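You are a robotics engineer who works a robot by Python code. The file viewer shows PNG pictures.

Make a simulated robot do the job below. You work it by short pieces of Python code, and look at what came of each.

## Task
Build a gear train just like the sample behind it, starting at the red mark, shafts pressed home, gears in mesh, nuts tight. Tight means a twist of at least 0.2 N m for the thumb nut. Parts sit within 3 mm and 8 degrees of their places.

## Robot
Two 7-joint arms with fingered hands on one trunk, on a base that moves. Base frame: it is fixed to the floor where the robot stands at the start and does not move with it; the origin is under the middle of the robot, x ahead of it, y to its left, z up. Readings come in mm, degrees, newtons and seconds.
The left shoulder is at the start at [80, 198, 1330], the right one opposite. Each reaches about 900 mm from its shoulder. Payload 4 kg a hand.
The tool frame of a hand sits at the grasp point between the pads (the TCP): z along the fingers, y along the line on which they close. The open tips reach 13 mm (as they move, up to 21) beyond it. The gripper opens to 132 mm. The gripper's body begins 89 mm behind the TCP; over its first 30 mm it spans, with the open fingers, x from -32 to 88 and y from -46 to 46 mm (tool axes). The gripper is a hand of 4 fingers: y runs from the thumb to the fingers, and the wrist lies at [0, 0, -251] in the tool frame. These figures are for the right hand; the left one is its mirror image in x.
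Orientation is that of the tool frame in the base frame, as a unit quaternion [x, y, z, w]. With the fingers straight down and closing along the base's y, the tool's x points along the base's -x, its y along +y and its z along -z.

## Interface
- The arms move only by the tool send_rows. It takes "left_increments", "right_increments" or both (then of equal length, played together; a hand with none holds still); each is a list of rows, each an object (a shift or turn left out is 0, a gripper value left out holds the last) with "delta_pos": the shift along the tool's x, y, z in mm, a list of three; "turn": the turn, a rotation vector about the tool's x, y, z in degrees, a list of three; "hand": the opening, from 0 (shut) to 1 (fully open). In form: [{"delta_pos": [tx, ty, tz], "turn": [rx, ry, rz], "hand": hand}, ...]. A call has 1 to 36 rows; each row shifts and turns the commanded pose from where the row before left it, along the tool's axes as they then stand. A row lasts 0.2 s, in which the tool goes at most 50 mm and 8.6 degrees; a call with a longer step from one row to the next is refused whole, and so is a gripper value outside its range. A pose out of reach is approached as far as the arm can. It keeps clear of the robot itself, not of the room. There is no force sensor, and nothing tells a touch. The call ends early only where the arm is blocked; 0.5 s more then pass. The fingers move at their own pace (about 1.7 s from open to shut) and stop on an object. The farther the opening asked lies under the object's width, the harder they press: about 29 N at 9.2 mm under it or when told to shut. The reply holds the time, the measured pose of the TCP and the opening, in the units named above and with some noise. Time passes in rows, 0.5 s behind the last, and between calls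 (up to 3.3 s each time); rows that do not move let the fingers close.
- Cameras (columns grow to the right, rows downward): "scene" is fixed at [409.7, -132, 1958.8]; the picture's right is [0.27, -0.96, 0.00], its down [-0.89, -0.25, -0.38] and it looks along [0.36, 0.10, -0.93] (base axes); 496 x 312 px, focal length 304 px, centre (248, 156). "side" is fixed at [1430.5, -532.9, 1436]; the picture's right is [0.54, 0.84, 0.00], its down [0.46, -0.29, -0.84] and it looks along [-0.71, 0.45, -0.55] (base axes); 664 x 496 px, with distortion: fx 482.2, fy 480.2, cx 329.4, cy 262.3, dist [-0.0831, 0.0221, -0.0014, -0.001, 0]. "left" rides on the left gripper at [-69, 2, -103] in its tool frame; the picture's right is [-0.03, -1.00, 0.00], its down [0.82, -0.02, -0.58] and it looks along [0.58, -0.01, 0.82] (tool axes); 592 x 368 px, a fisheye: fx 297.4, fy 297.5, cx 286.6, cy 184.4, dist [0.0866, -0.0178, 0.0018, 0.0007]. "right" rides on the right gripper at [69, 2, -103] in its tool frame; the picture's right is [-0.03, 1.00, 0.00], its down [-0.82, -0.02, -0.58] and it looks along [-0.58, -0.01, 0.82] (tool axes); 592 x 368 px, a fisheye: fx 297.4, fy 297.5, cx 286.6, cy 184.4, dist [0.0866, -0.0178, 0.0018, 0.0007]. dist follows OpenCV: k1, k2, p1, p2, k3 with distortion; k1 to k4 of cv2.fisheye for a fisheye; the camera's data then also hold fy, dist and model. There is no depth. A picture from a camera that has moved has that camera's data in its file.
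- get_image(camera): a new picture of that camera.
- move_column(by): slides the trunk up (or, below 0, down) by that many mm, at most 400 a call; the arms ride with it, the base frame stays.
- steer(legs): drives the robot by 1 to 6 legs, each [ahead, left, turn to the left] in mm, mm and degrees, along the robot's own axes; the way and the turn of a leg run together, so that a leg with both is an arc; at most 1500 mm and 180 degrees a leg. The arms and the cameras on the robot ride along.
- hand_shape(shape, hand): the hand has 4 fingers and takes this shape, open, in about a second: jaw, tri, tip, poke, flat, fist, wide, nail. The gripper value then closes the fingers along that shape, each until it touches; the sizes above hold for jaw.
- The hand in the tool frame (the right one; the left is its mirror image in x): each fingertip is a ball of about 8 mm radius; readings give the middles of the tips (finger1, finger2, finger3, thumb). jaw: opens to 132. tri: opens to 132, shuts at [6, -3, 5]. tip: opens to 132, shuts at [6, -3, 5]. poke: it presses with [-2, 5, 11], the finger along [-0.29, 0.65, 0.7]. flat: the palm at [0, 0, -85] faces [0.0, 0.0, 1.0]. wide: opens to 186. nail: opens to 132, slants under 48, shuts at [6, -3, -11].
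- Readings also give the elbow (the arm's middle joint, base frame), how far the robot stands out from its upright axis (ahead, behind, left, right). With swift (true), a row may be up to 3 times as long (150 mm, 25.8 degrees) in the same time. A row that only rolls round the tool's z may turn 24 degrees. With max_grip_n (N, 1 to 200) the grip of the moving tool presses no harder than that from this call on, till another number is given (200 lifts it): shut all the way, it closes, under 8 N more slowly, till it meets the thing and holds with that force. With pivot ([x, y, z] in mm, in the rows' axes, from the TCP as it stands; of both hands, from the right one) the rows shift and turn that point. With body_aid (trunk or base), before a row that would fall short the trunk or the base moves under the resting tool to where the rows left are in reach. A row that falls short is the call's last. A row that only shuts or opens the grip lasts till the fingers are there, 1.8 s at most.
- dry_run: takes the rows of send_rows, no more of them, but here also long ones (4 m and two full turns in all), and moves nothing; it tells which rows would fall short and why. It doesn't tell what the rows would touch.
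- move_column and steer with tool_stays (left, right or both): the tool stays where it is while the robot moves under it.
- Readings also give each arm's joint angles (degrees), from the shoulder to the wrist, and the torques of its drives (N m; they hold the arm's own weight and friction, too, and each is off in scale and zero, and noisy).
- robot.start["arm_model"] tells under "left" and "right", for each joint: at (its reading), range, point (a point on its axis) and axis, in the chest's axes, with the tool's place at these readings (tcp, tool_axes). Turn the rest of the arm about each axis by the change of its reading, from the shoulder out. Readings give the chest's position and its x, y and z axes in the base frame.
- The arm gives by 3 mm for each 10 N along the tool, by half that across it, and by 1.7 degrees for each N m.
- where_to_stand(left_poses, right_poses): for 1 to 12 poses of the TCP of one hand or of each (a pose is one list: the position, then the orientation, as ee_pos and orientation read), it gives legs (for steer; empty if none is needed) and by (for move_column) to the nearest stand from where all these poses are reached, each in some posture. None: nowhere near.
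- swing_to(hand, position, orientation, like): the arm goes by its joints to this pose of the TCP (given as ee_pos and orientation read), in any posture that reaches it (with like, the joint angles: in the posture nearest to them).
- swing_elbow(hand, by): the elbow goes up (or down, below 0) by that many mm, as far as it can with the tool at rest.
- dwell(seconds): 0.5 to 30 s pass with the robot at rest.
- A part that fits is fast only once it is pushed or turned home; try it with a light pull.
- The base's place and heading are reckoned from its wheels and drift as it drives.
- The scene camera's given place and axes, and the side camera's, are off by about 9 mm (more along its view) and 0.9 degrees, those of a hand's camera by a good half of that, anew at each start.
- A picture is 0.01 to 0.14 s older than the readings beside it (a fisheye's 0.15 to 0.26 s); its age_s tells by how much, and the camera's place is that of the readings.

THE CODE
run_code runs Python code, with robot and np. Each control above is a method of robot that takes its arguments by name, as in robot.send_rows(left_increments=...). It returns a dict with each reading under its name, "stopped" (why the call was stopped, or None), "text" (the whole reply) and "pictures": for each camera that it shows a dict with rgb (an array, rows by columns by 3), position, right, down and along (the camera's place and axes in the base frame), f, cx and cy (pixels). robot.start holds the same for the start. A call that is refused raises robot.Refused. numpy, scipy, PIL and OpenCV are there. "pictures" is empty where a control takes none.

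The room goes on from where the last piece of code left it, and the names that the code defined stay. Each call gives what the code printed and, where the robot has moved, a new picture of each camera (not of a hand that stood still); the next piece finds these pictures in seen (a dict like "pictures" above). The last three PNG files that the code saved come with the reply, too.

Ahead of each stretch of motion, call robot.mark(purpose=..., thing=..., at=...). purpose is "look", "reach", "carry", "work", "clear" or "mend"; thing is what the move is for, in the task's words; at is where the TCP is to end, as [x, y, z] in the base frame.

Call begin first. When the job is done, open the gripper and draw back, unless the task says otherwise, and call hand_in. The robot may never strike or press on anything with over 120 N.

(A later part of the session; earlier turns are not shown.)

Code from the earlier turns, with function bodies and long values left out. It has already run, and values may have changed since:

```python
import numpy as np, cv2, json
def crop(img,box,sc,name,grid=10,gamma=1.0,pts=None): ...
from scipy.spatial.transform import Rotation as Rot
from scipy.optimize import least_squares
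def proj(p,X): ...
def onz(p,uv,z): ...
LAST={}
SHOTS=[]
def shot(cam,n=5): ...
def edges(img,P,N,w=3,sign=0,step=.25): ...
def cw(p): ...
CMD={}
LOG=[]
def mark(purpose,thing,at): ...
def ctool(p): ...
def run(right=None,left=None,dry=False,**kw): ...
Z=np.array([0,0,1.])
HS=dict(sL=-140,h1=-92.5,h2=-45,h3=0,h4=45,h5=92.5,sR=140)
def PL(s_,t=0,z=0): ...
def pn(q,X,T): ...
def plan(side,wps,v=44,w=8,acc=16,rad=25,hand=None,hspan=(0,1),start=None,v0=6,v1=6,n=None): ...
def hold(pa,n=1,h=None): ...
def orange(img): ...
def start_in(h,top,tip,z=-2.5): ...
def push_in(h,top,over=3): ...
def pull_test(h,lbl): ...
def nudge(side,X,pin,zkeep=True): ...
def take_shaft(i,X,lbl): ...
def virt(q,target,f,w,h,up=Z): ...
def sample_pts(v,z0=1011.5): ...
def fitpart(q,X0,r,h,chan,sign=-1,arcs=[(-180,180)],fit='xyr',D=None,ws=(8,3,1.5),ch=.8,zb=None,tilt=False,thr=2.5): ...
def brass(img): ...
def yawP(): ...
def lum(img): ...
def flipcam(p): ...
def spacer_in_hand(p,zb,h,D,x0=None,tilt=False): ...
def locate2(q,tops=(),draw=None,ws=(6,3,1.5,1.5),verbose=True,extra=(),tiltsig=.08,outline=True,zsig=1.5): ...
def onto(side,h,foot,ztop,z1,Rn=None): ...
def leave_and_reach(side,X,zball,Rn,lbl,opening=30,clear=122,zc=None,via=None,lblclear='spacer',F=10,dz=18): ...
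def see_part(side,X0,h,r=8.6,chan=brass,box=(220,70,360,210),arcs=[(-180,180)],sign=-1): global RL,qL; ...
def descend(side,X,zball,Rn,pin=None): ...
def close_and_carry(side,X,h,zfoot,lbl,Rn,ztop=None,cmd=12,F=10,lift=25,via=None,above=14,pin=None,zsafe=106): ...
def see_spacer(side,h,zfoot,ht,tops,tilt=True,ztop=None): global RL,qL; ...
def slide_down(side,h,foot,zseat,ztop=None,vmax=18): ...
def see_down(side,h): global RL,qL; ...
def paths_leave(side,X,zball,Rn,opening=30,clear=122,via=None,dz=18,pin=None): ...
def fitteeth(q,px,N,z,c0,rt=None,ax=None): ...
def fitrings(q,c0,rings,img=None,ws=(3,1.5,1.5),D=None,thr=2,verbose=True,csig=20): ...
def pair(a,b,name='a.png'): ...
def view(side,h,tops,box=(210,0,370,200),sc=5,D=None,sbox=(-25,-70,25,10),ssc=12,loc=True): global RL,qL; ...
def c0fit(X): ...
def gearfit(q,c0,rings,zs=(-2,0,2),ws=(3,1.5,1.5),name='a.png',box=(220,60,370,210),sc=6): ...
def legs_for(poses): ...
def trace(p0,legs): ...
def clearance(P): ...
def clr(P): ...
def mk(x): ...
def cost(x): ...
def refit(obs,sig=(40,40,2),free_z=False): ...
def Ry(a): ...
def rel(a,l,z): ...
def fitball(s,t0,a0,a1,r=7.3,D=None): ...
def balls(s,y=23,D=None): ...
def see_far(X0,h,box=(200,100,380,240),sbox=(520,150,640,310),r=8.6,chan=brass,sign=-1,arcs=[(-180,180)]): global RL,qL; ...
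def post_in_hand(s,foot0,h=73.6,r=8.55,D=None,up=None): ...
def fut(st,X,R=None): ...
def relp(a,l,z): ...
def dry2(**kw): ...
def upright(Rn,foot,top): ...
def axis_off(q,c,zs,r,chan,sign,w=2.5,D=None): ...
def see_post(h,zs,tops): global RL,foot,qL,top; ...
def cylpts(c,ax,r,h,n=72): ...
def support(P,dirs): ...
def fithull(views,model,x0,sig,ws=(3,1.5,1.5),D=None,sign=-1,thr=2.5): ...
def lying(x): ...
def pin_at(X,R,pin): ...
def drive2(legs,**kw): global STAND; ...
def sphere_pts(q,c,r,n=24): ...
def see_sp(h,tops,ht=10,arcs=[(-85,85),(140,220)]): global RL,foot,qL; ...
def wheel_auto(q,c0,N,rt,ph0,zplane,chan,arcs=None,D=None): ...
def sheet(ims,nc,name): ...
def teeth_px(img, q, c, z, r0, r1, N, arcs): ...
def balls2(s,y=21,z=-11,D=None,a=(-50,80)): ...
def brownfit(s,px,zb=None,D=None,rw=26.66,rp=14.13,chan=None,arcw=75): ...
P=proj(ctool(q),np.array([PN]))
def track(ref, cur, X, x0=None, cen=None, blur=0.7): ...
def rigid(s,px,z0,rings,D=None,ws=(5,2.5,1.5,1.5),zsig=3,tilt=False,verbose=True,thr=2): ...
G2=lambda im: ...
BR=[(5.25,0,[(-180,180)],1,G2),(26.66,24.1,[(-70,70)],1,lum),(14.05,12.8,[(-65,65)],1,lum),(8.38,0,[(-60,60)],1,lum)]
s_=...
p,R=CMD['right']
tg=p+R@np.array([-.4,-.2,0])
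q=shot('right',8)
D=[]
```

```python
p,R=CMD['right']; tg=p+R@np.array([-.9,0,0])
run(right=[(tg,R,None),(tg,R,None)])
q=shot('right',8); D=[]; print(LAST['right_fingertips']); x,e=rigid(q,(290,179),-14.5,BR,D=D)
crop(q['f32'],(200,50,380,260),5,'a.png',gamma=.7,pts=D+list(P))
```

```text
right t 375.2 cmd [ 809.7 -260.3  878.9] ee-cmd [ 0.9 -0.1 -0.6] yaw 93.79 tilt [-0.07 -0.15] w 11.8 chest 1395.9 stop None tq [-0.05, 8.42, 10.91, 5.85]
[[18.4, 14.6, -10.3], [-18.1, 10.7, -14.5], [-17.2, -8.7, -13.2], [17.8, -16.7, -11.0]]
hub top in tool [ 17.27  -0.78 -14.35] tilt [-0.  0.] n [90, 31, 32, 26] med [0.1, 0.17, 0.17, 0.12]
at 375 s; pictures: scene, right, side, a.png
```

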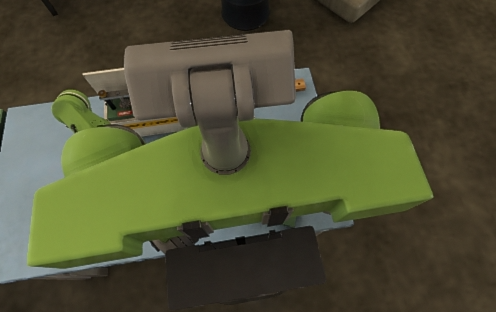

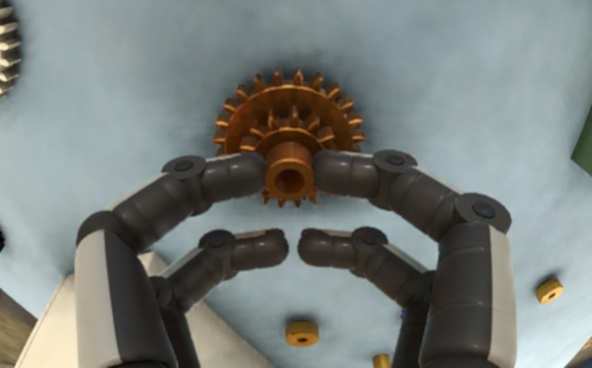

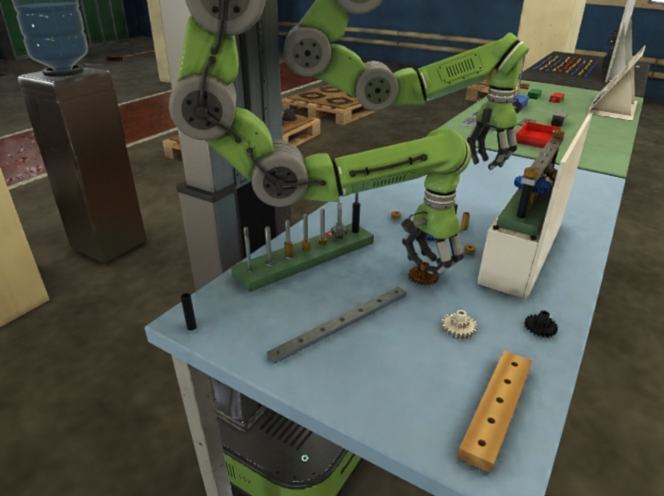

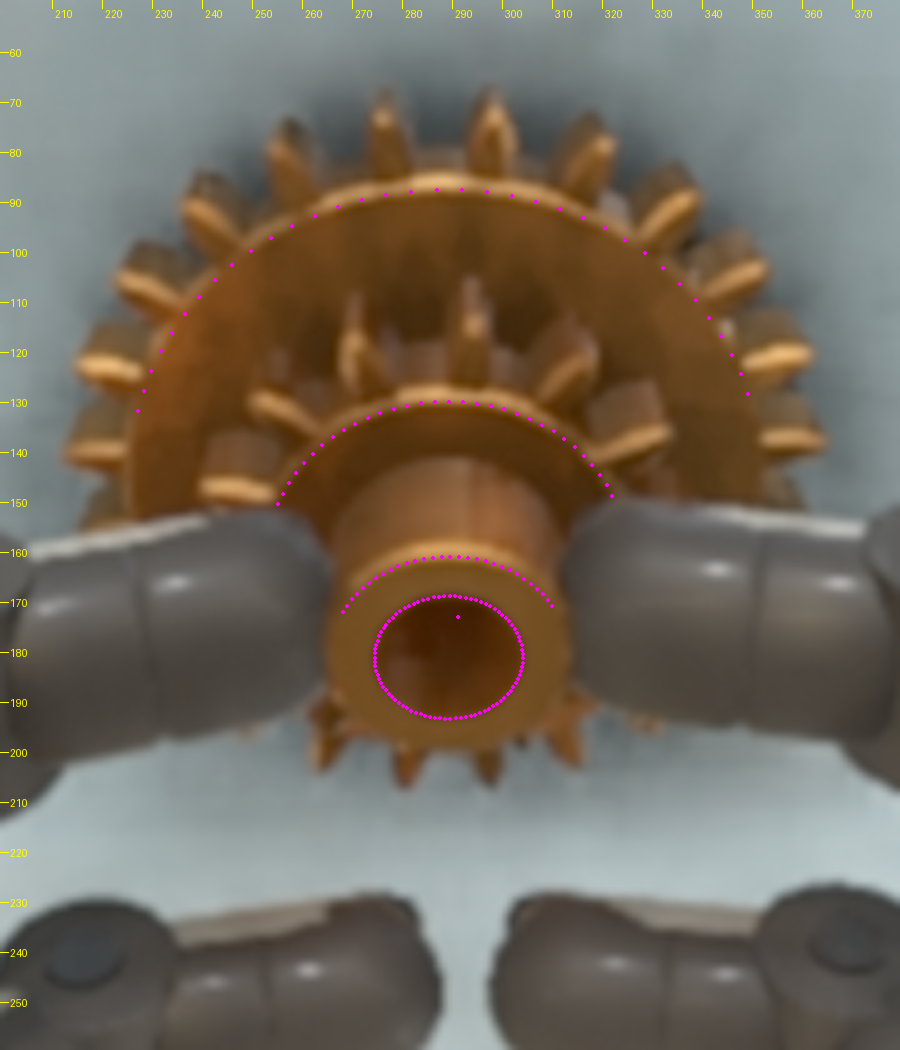

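```python
p,R=CMD['right']
run(right=[(p,R,None)]*3,max_grip_n=9)
q=shot('right',8); D=[]; print(LAST['right_fingertips']); x,e=rigid(q,(289,181),-14.5,BR,D=D)
crop(q['f32'],(200,50,380,260),5,'a.png',gamma=.7,pts=D+list(P))
```

```text
right t 375.8 cmd [ 809.7 -260.3  878.9] ee-cmd [ 0.9 -0.1 -0.7] yaw 93.86 tilt [-0.07 -0.15] w 11.6 chest 1395.8 stop None tq [0.23, 7.96, 10.86, 6.09]
[[18.4, 14.6, -10.3], [-18.1, 10.7, -14.5], [-17.2, -8.7, -13.2], [17.8, -16.7, -11.0]]
hub top in tool [ 17.61  -0.84 -14.46] tilt [-0. -0.] n [90, 34, 32, 23] med [0.11, 0.13, 0.16, 0.09]
at 376 s; pictures: scene, side, a.png
```

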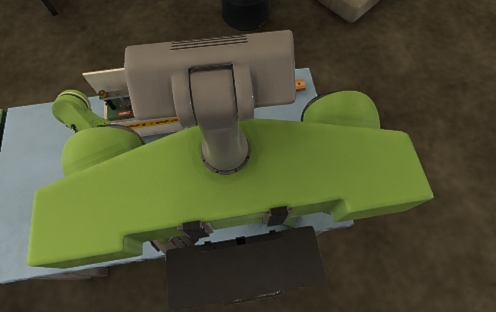

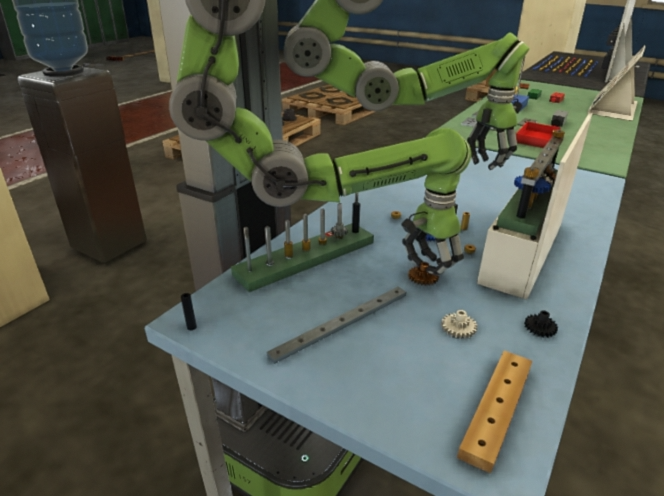

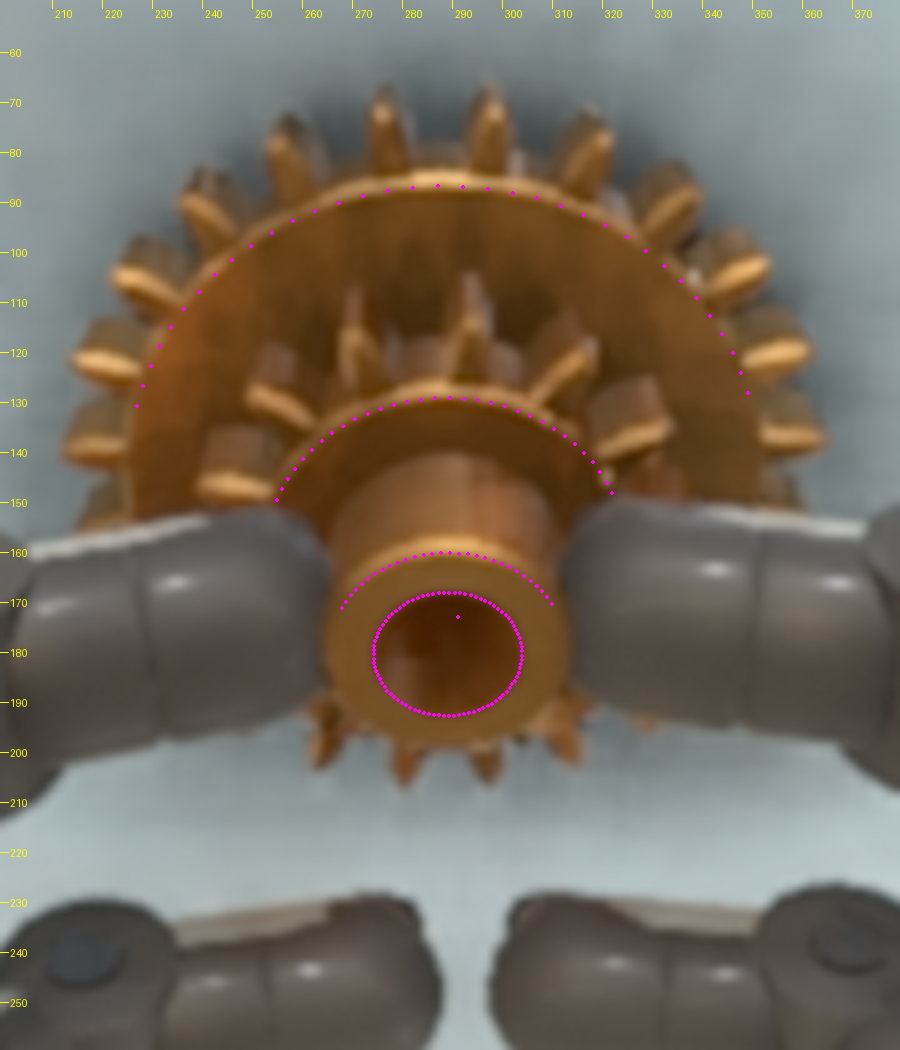

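```python
p,R=CMD['right']
mark('carry','brown gear',PL(HS['h2'],0,40))
run(right=[(p+z*Z,R,None) for z in (2,5,8)])
q=shot('right',8); D=[]; print(LAST['right_fingertips']); x,e=rigid(q,(289,179),-14,BR,D=D,tilt=True)
s=shot('side',8); c=proj(cw(s),p)[0]
pair(crop(q['f32'],(200,50,380,260),4,None,gamma=.7,pts=D+list(P)),crop(s['f32'],(c[0]-40,c[1]-45,c[0]+40,c[1]+25),10,None,gamma=.8))
```

```text
right t 376.9 cmd [ 809.7 -260.3  886.9] ee-cmd [ 0.9  0.1 -0.4] yaw 93.86 tilt [0.11 0.04] w 10.5 chest 1395.8 stop None tq [0.67, 8.87, 11.24, 6.34]
[[18.2, 13.2, -11.1], [-17.5, 10.4, -12.0], [-18.0, -10.2, -13.6], [17.8, -14.8, -11.1]]
hub top in tool [ 27.23  -1.02 -29.86] tilt [0.7 4.9] n [89, 34, 10, 21] med [0.71, 0.75, 0.84, 0.17]
at 377 s; pictures: scene, right, side, a.png
```

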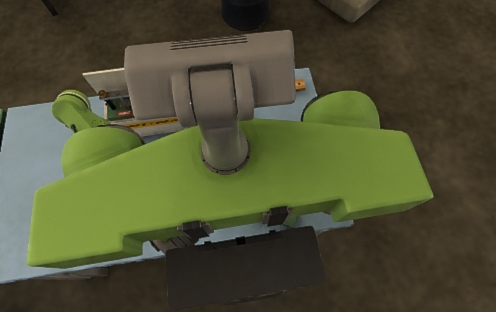

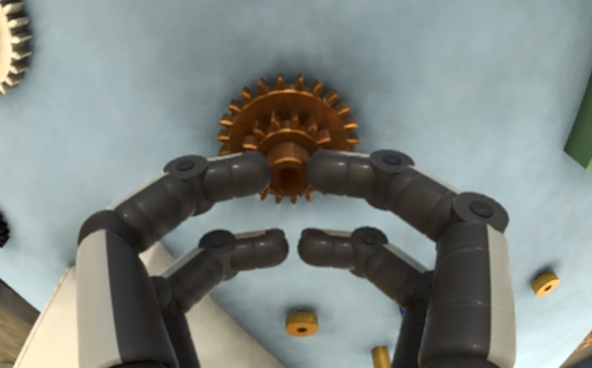

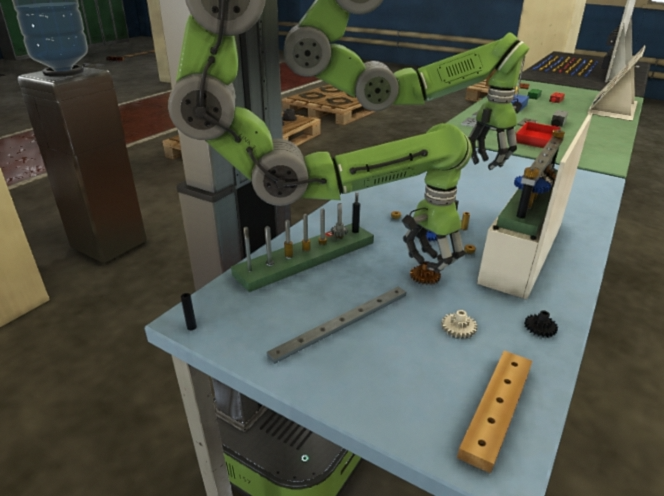

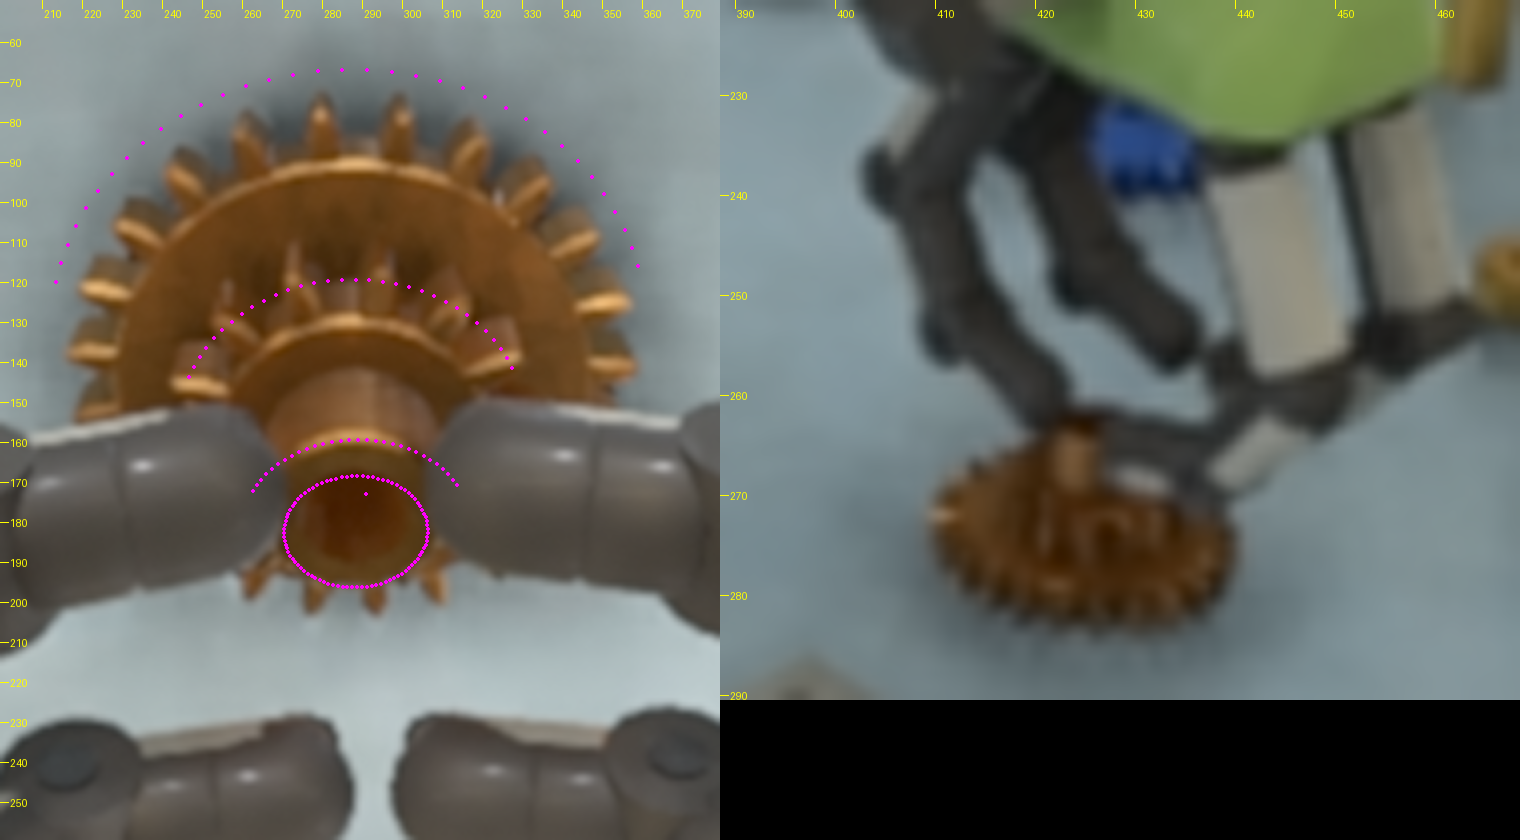

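```python
for i,(k,c,r) in enumerate(LOG[:46]):
    print(i,r['t'],'z',round(c[0][2],1),'dz',round(r[k+'_ee_pos'][2]-c[0][2],1),'w',r[k+'_width'],'tq',r[k+'_joint torques'][:6])
D=[]; x,e=rigid(q,(287,177),-6.5,BR,D=D)
crop(q['f32'],(200,50,380,260),4,'a.png',gamma=.7,pts=D+list(P))
```

```text
0 8.6 z 1035.0 dz -0.9 w 32.8 tq [0.76, 15.35, 13.43, 6.43, 0.04, 0.02]
1 8.6 z 1010.0 dz -1.6 w 131.9 tq [1.55, 6.67, 11.38, 5.65, -0.28, -0.28]
2 14.5 z 993.0 dz 1.2 w 27.1 tq [0.62, 19.77, 12.97, 6.03, -0.04, -0.02]
3 15.7 z 963.5 dz -0.8 w 20.3 tq [0.5, 19.16, 13.44, 6.58, -0.08, 0.08]
4 17.4 z 962.8 dz 0.3 w 5.5 tq [0.56, 19.6, 13.7, 6.77, -0.06, 0.07]
5 19.0 z 1007.9 dz 2.7 w 5.1 tq [0.54, 20.1, 13.38, 6.39, -0.06, 0.01]
6 22.4 z 993.5 dz -1.4 w 5.3 tq [0.95, 4.83, 10.97, 6.06, 0.07, 0.2]
7 23.5 z 980.8 dz -2.9 w 5.3 tq [1.22, 3.75, 10.46, 6.69, 0.01, 0.1]
8 24.7 z 966.1 dz -1.7 w 5.3 tq [0.66, 4.47, 10.1, 6.47, 0.03, -0.01]
9 26.1 z 954.1 dz -0.3 w 4.5 tq [1.75, 5.34, 9.8, 6.44, -1.44, -1.45]
10 27.4 z 985.5 dz -2.3 w 0.1 tq [0.1, 4.65, 10.65, 5.77, -0.12, 0.11]
11 28.8 z 969.1 dz 9.8 w 0.1 tq [0.06, -1.98, 0.94, -1.44, 0.33, 0.06]
12 31.2 z 965.9 dz -1.7 w 19.3 tq [0.57, 4.5, 10.26, 5.87, -0.04, 0.09]
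13 33.2 z 971.9 dz -1.9 w 3.1 tq [0.87, 4.57, 11.02, 6.86, -0.03, 0.28]
14 37.9 z 989.0 dz -0.5 w 22.0 tq [0.81, 19.16, 12.93, 6.62, 0.03, 0.01]
15 38.9 z 962.0 dz 0.9 w 22.0 tq [0.41, 18.88, 13.45, 6.46, -0.11, 0.15]
16 40.4 z 962.0 dz -0.3 w 3.7 tq [0.72, 18.97, 13.29, 6.52, -0.08, 0.09]
17 44.7 z 987.9 dz -0.8 w 3.1 tq [0.77, 2.51, 9.5, 6.27, 0.05, 0.1]
18 45.8 z 976.5 dz -0.3 w 3.1 tq [0.15, 2.48, 9.5, 6.53, -0.02, 0.11]
19 46.9 z 960.0 dz 0.6 w 3.2 tq [0.99, 0.73, 6.87, 4.09, -0.07, 0.09]
20 48.3 z 969.0 dz -1.4 w 3.2 tq [0.34, 3.07, 10.4, 6.94, 0.18, 0.34]
21 53.1 z 989.0 dz -1.4 w 21.8 tq [0.38, 19.55, 12.95, 6.69, 0.07, 0.04]
22 54.0 z 962.0 dz -1.6 w 21.8 tq [0.53, 19.36, 13.38, 6.74, -0.08, 0.19]
23 55.5 z 962.0 dz -1.7 w 4.3 tq [0.81, 19.69, 13.72, 6.76, 0.0, 0.06]
24 60.0 z 987.9 dz -2.0 w 4.3 tq [0.64, 0.85, 8.0, 5.96, 0.04, 0.05]
25 61.1 z 976.3 dz -0.9 w 4.3 tq [0.24, 0.85, 7.83, 6.51, 0.0, 0.02]
26 62.3 z 960.8 dz 0.0 w 4.4 tq [0.82, -0.33, 5.3, 4.65, 0.05, 0.06]
27 63.7 z 969.3 dz -2.4 w 3.9 tq [0.84, 0.74, 8.62, 6.45, -0.33, -0.06]
28 69.1 z 989.0 dz -1.7 w 18.2 tq [0.3, 19.71, 13.55, 6.59, -0.11, 0.13]
29 70.1 z 962.0 dz -1.2 w 18.2 tq [0.53, 19.45, 13.45, 6.5, -0.04, 0.09]
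30 71.0 z 962.0 dz 0.0 w 18.2 tq [0.61, 19.71, 13.36, 6.63, -0.08, 0.11]
31 72.8 z 962.0 dz -0.9 w 1.8 tq [0.45, 20.16, 13.48, 6.57, -0.1, 0.15]
32 77.8 z 987.9 dz 1.7 w 1.8 tq [0.91, -1.73, 6.88, 5.92, -0.07, 0.08]
33 78.8 z 975.5 dz -0.6 w 1.8 tq [0.4, -1.25, 6.56, 6.63, 0.01, 0.11]
34 79.9 z 960.0 dz 0.9 w 1.9 tq [0.78, -2.05, 4.45, 4.14, 0.16, 0.23]
35 81.3 z 968.5 dz -1.3 w 2.2 tq [0.47, -0.99, 7.0, 6.54, 0.05, 0.35]
36 86.7 z 989.0 dz -2.7 w 19.0 tq [0.5, 19.91, 13.6, 6.72, -0.11, 0.13]
37 88.1 z 962.0 dz 1.0 w 19.0 tq [0.59, 20.82, 12.81, 6.07, 0.01, 0.0]
38 90.1 z 962.0 dz 1.0 w 1.5 tq [1.02, 20.23, 13.73, 6.61, -0.13, 0.16]
39 94.9 z 987.9 dz -0.7 w 1.6 tq [0.74, -3.57, 5.33, 6.12, -0.06, 0.2]
40 96.0 z 975.9 dz 1.0 w 2.0 tq [1.22, -4.01, 4.06, 4.59, -0.07, 0.14]
41 97.3 z 975.6 dz -0.4 w 2.0 tq [0.53, -3.89, 4.99, 6.06, 0.02, 0.17]
42 98.3 z 960.1 dz 1.1 w 2.0 tq [1.25, -3.47, 3.46, 4.98, -0.27, -0.25]
43 99.8 z 968.6 dz -0.6 w 0.0 tq [0.73, -3.84, 4.96, 6.25, 0.1, 0.47]
44 103.8 z 892.9 dz -2.3 w 30.4 tq [0.72, 15.58, 12.32, 6.67, -0.09, 0.15]
45 103.8 z 1012.0 dz 0.6 w 131.9 tq [0.98, 7.31, 12.18, 6.9, -0.37, -0.17]
hub top in tool [13.01 -1.16 -6.41] tilt [0. 0.] n [90, 31, 32, 29] med [0.24, 0.11, 0.11, 0.18]
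at 377 s; pictures: a.png
```

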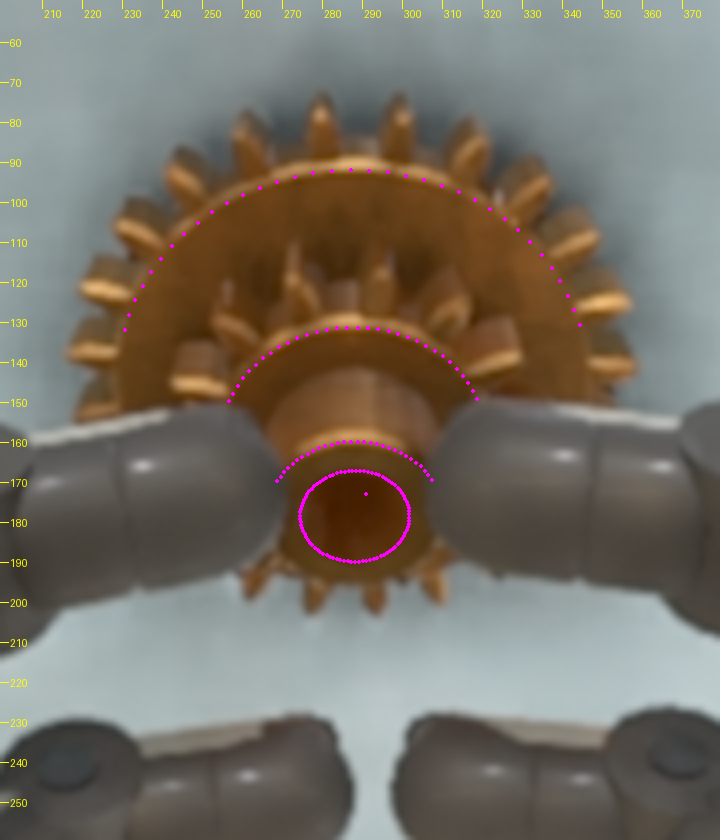

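```python
PN=np.array([18.45,-0.4,-14.3])   # hub top in tool, nail shape
p,R=CMD['right']; d=x[:3]-PN; print(d); tg=p+R@d
mark('mend','brown gear',tg)
run(right=[(p,R,24/132)]+hold(plan('right',[(p+R@np.array([d[0],d[1],.4*d[2]]),R),(tg,R)],v=3.5,v0=3,v1=2,rad=3)),max_grip_n=8)
q=shot('right',8); D=[]; print(LAST['right_fingertips']); x,e=rigid(q,(290,178),-14.3,BR,D=D)
crop(q['f32'],(200,50,380,260),4,'a.png',gamma=.7,pts=D+list(P))
```

```text
[-5.43911351 -0.75670875  7.88843295]
right t 379.0 cmd [ 812.4 -255.5  879. ] ee-cmd [ 0.9  1.5 -0.5] yaw 93.86 tilt [0. 0.] w 23.9 chest 1395.8 stop None tq [0.61, 8.82, 11.23, 6.77]
[[18.0, 20.7, -10.8], [-17.6, 19.7, -11.1], [-17.8, -20.2, -11.0], [17.9, -20.1, -10.7]]
hub top in tool [ 18.29  -0.63 -12.63] tilt [0. 0.] n [90, 33, 31, 26] med [0.1, 0.13, 0.17, 0.1]
at 379 s; pictures: scene, right, side, a.png
```

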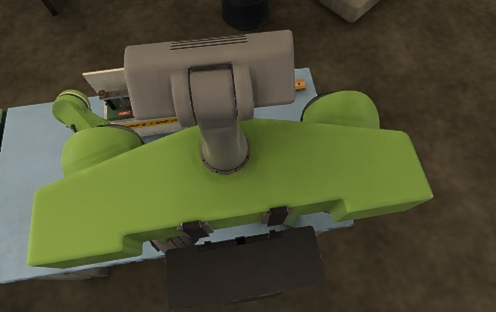

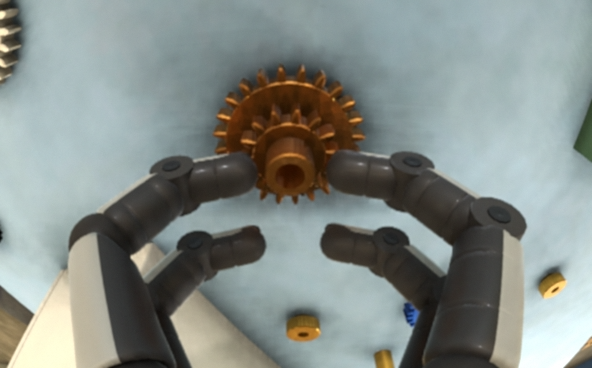

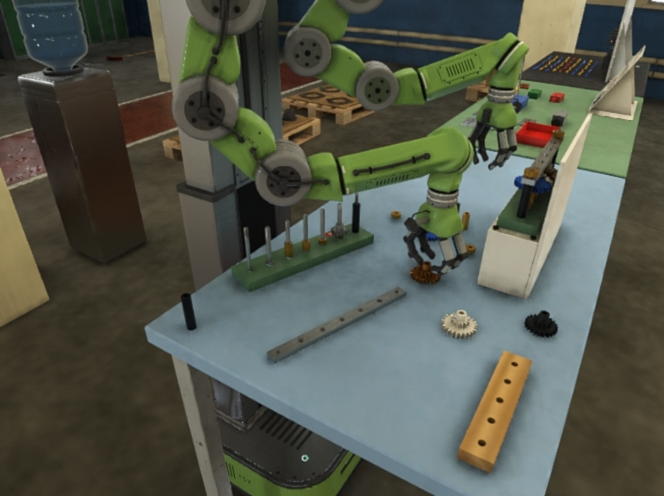

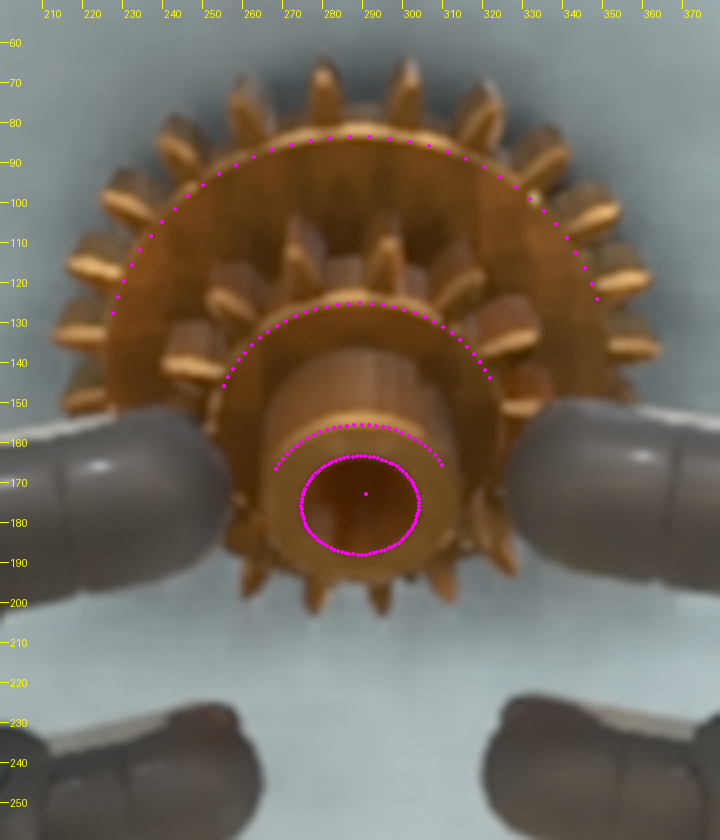

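```python
p,R=CMD['right']; tg=p+R@np.array([0,-.2,1.0])
run(right=[(tg,R,None),(tg,R,None)])
q=shot('right',8); D=[]; print(LAST['right_fingertips']); x,e=rigid(q,(290,178),-14.3,BR,D=D)
```

```text
right t 379.5 cmd [ 812.6 -255.6  878. ] ee-cmd [ 0.5  1.1 -0.5] yaw 93.86 tilt [0. 0.] w 24.1 chest 1395.9 stop None tq [0.23, 8.37, 10.71, 5.51]
[[18.0, 20.7, -10.8], [-17.6, 19.7, -11.1], [-17.8, -20.2, -11.0], [17.9, -20.1, -10.7]]
hub top in tool [ 18.36  -0.71 -14.59] tilt [-0.  0.] n [90, 31, 30, 25] med [0.08, 0.11, 0.14, 0.1]
at 380 s; pictures: scene, side
```

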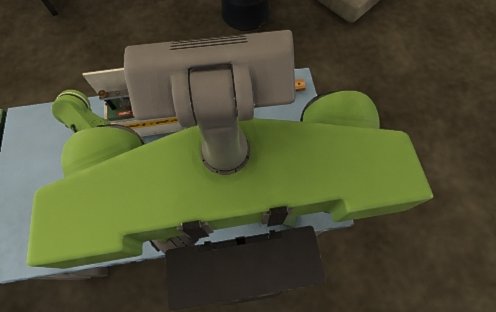

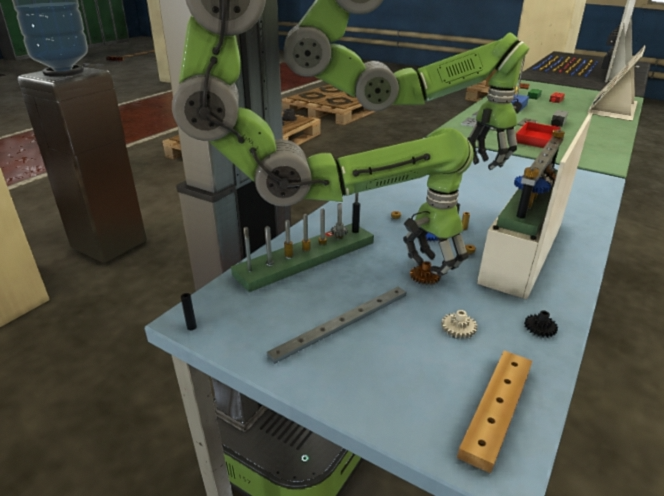

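```python
p,R=CMD['right']
run(right=[(p,R,0.0),(p,R,None)],max_grip_n=18)
q=shot('right',8); D=[]; print(LAST['right_fingertips']); x,e=rigid(q,(290,178),-14.3,BR,D=D)
crop(q['f32'],(200,50,380,260),4,'a.png',gamma=.7,pts=D+list(P))
```

```text
right t 380.4 cmd [ 812.6 -255.6  878. ] ee-cmd [-0.5 -0.1 -0.2] yaw 93.70 tilt [0. 0.] w 14.0 chest 1395.8 stop None tq [1.4, 8.56, 10.45, 5.7]
[[18.9, 13.8, -11.3], [-17.4, 11.3, -11.4], [-17.9, -12.2, -11.0], [18.6, -18.4, -11.0]]
hub top in tool [ 18.36  -1.   -15.01] tilt [ 0. -0.] n [90, 34, 31, 27] med [0.07, 0.14, 0.12, 0.06]
at 380 s; pictures: scene, right, side, a.png
```

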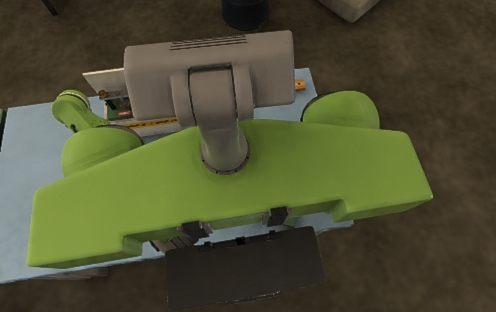

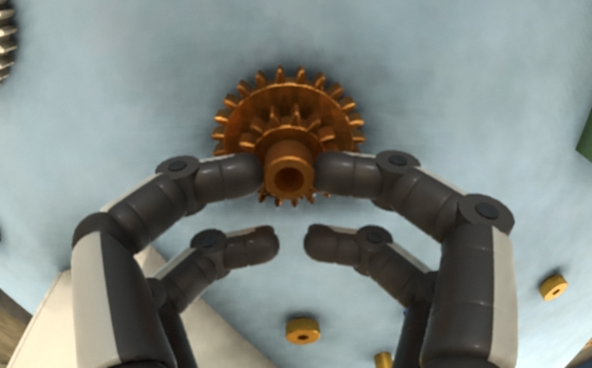

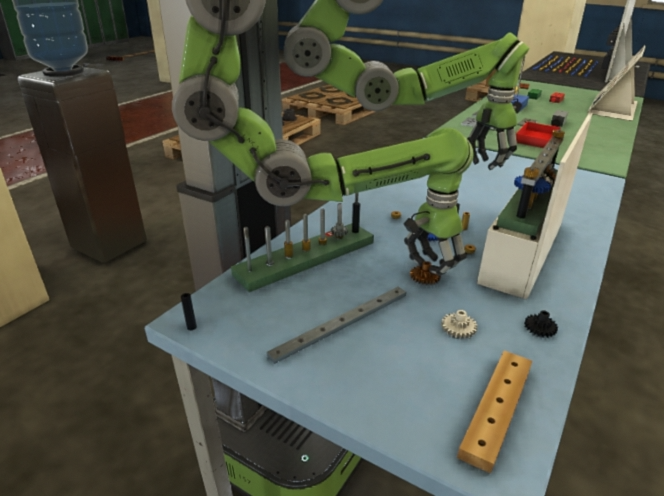

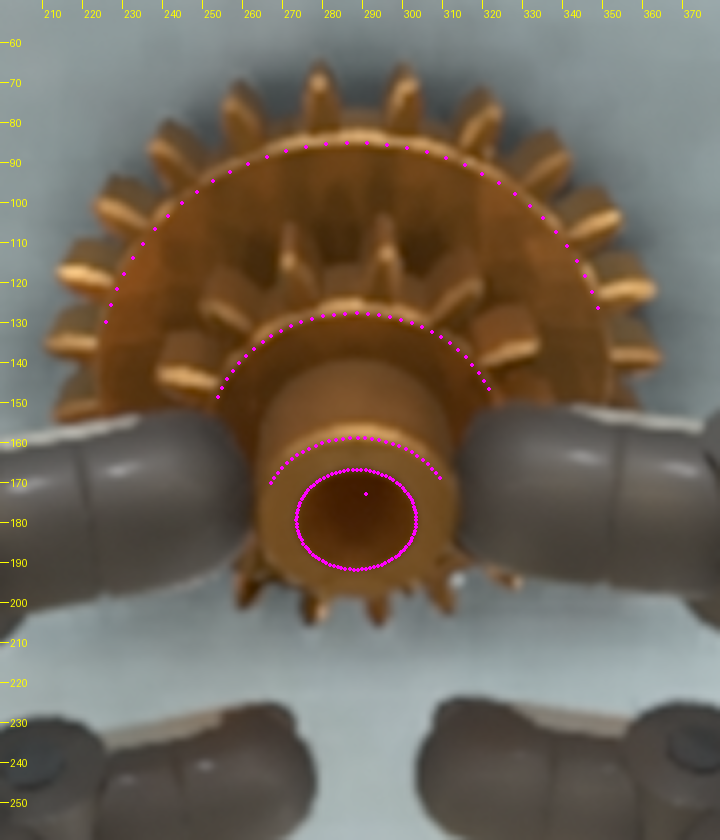

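```python
r=robot.get_image(camera='right'); print(r['text'][:600])
q=shot('right',8); D=[]; x,e=rigid(q,(288,179),-14.8,BR,D=D,tilt=True)
crop(q['f32'],(200,50,380,260),4,'a.png',gamma=.7,pts=D+list(P))
```

```text
taken
hub top in tool [ 18.41  -0.99 -15.08] tilt [ 0.2 -0.1] n [90, 34, 31, 28] med [0.06, 0.14, 0.11, 0.07]
at 380 s; pictures: a.png
```

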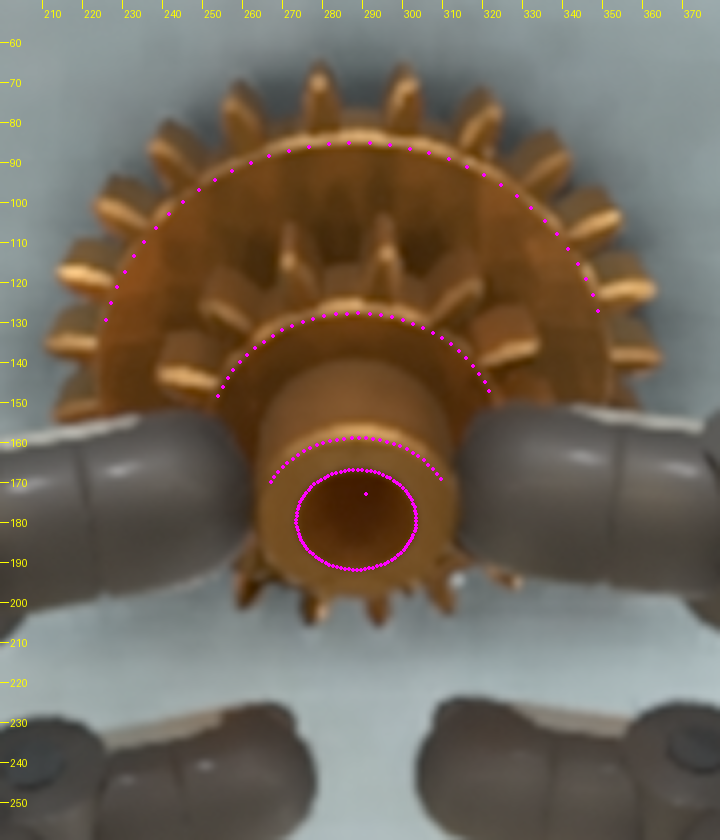

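```python
p,R=CMD['right']; tg=p+1.3*Z
run(right=[(tg,R,None)]*3)
q=shot('right',8); D=[]; print(LAST['right_fingertips']); x,e=rigid(q,(289,178),-14.3,BR,D=D,tilt=True)
crop(q['f32'],(200,50,380,260),4,'a.png',gamma=.7,pts=D+list(P))
```

```text
right t 381.5 cmd [ 812.6 -255.6  879.3] ee-cmd [ 1.3  0.9 -1.1] yaw 93.86 tilt [0. 0.] w 5.9 chest 1395.8 stop None tq [0.42, 8.57, 11.06, 5.9]
[[18.9, 13.8, -11.3], [-18.8, 4.8, -11.0], [-18.0, -7.0, -11.6], [17.4, -15.7, -10.9]]
hub top in tool [ 18.96  -0.51 -14.52] tilt [ 0.  -0.1] n [90, 31, 31, 26] med [0.11, 0.13, 0.16, 0.09]
at 382 s; pictures: scene, right, side, a.png
```

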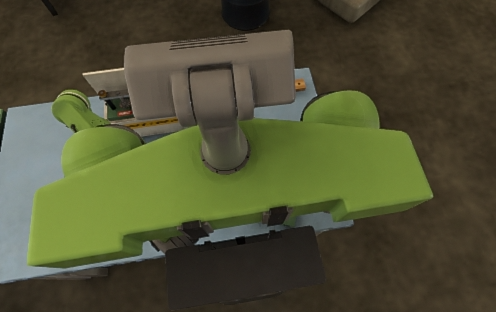

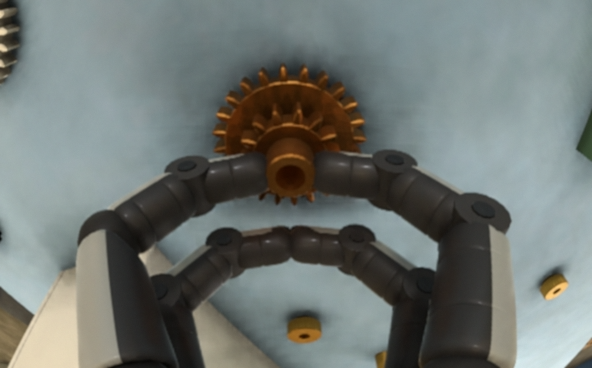

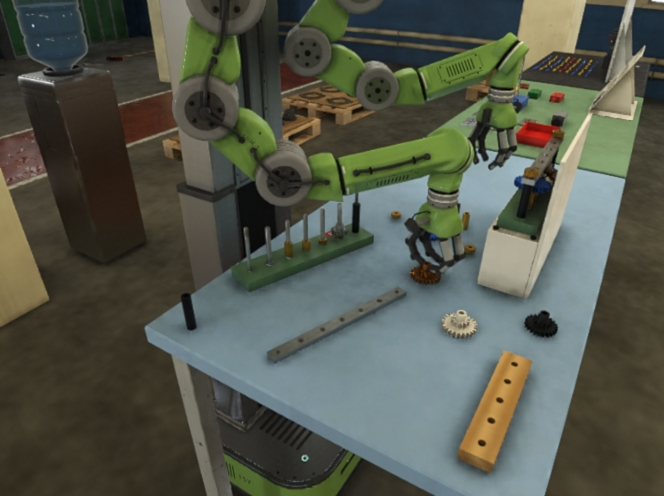

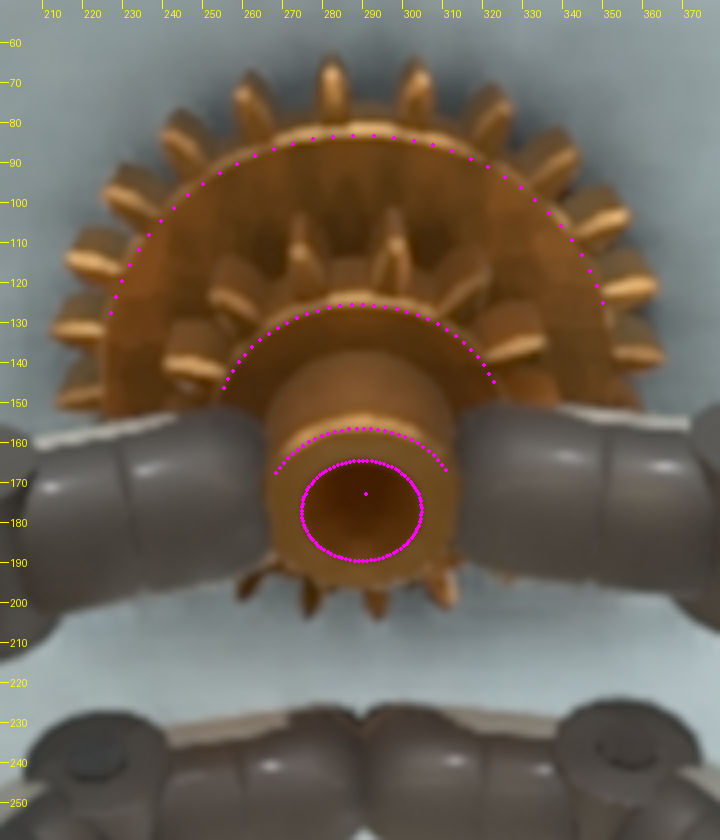

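```python
p,R=CMD['right']
mark('carry','brown gear',PL(HS['h2'],0,40))
run(right=[(p+z*Z,R,None) for z in (2,5,9)])
q=shot('right',8); D=[]; print(LAST['right_fingertips']); x,e=rigid(q,(290,176),-14,BR,D=D,tilt=True)
s=shot('side',8); c=proj(cw(s),p)[0]
pair(crop(q['f32'],(200,50,380,260),4,None,gamma=.7,pts=D+list(P)),crop(s['f32'],(c[0]-40,c[1]-45,c[0]+40,c[1]+25),10,None,gamma=.8))
```

```text
right t 382.6 cmd [ 812.6 -255.6  888.3] ee-cmd [ 0.7  1.1 -0.7] yaw 93.86 tilt [0.03 0.25] w 4.9 chest 1395.1 stop None tq [0.32, 8.99, 12.36, 7.17]
[[18.9, 13.8, -11.3], [-18.0, 4.3, -11.7], [-17.1, -6.2, -11.5], [17.9, -13.0, -11.3]]
hub top in tool [ 19.4   -0.62 -13.22] tilt [-0.7 -1.6] n [90, 32, 32, 28] med [0.14, 0.24, 0.12, 0.08]
at 383 s; pictures: scene, right, side, a.png
```

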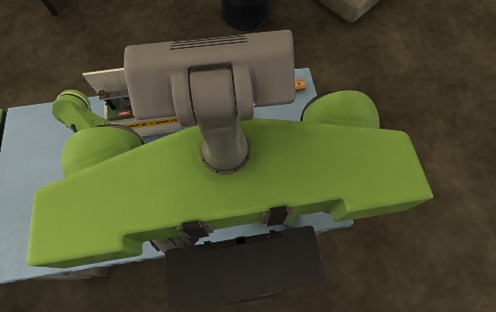

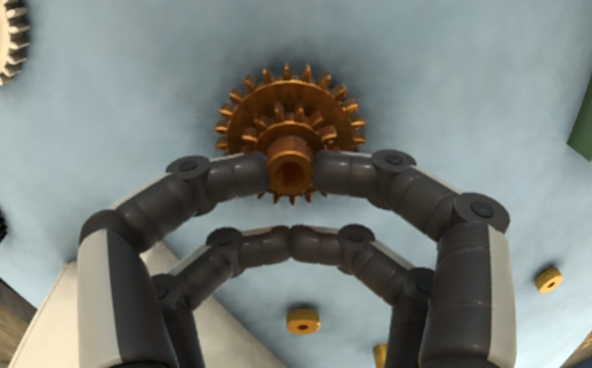

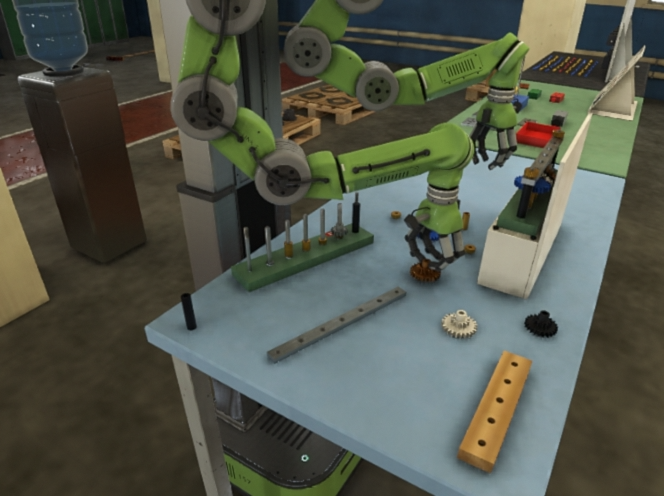

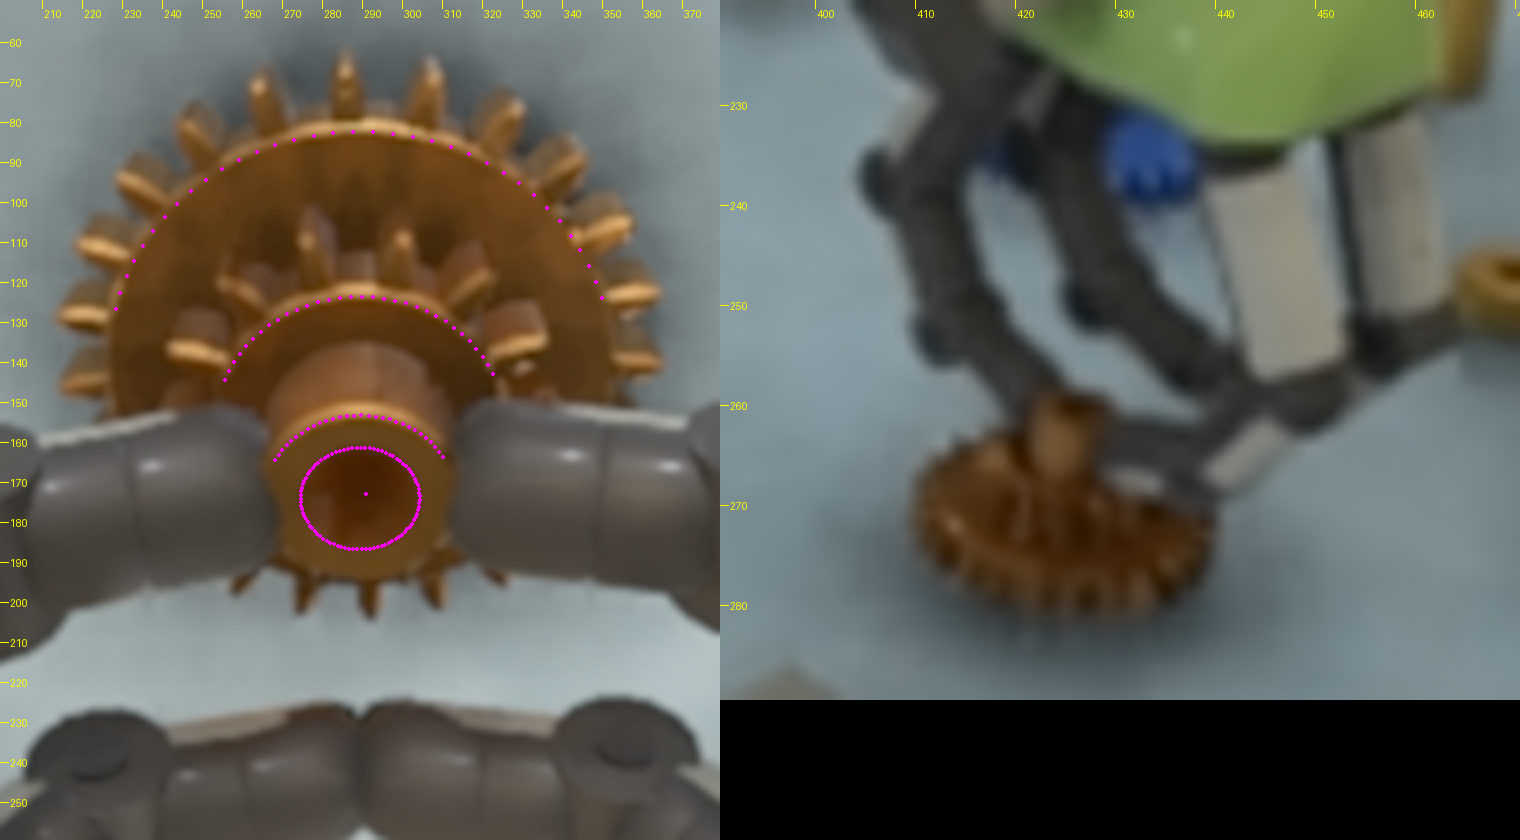

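```python
p,R=CMD['right']
run(right=[(p+z*Z,R,None) for z in (1.5,3)])
q=shot('right',8); D=[]; print(LAST['right_fingertips']); x,e=rigid(q,(290,173),-13,BR,D=D,tilt=True)
crop(q['f32'],(200,50,380,260),4,'a.png',gamma=.7,pts=D+list(P))
```

```text
right t 383.3 cmd [ 812.6 -255.6  891.3] ee-cmd [ 1.4 -0.3 -0.1] yaw 93.70 tilt [0.11 0.04] w 4.8 chest 1395.1 stop None tq [0.52, 9.18, 12.44, 7.31]
[[18.9, 13.8, -11.3], [-18.0, 4.3, -11.7], [-17.1, -6.2, -11.5], [17.9, -13.0, -11.3]]
hub top in tool [ 19.26  -0.52 -13.02] tilt [-0.4 -1.7] n [90, 33, 32, 28] med [0.11, 0.16, 0.15, 0.05]
at 383 s; pictures: scene, side, a.png
```

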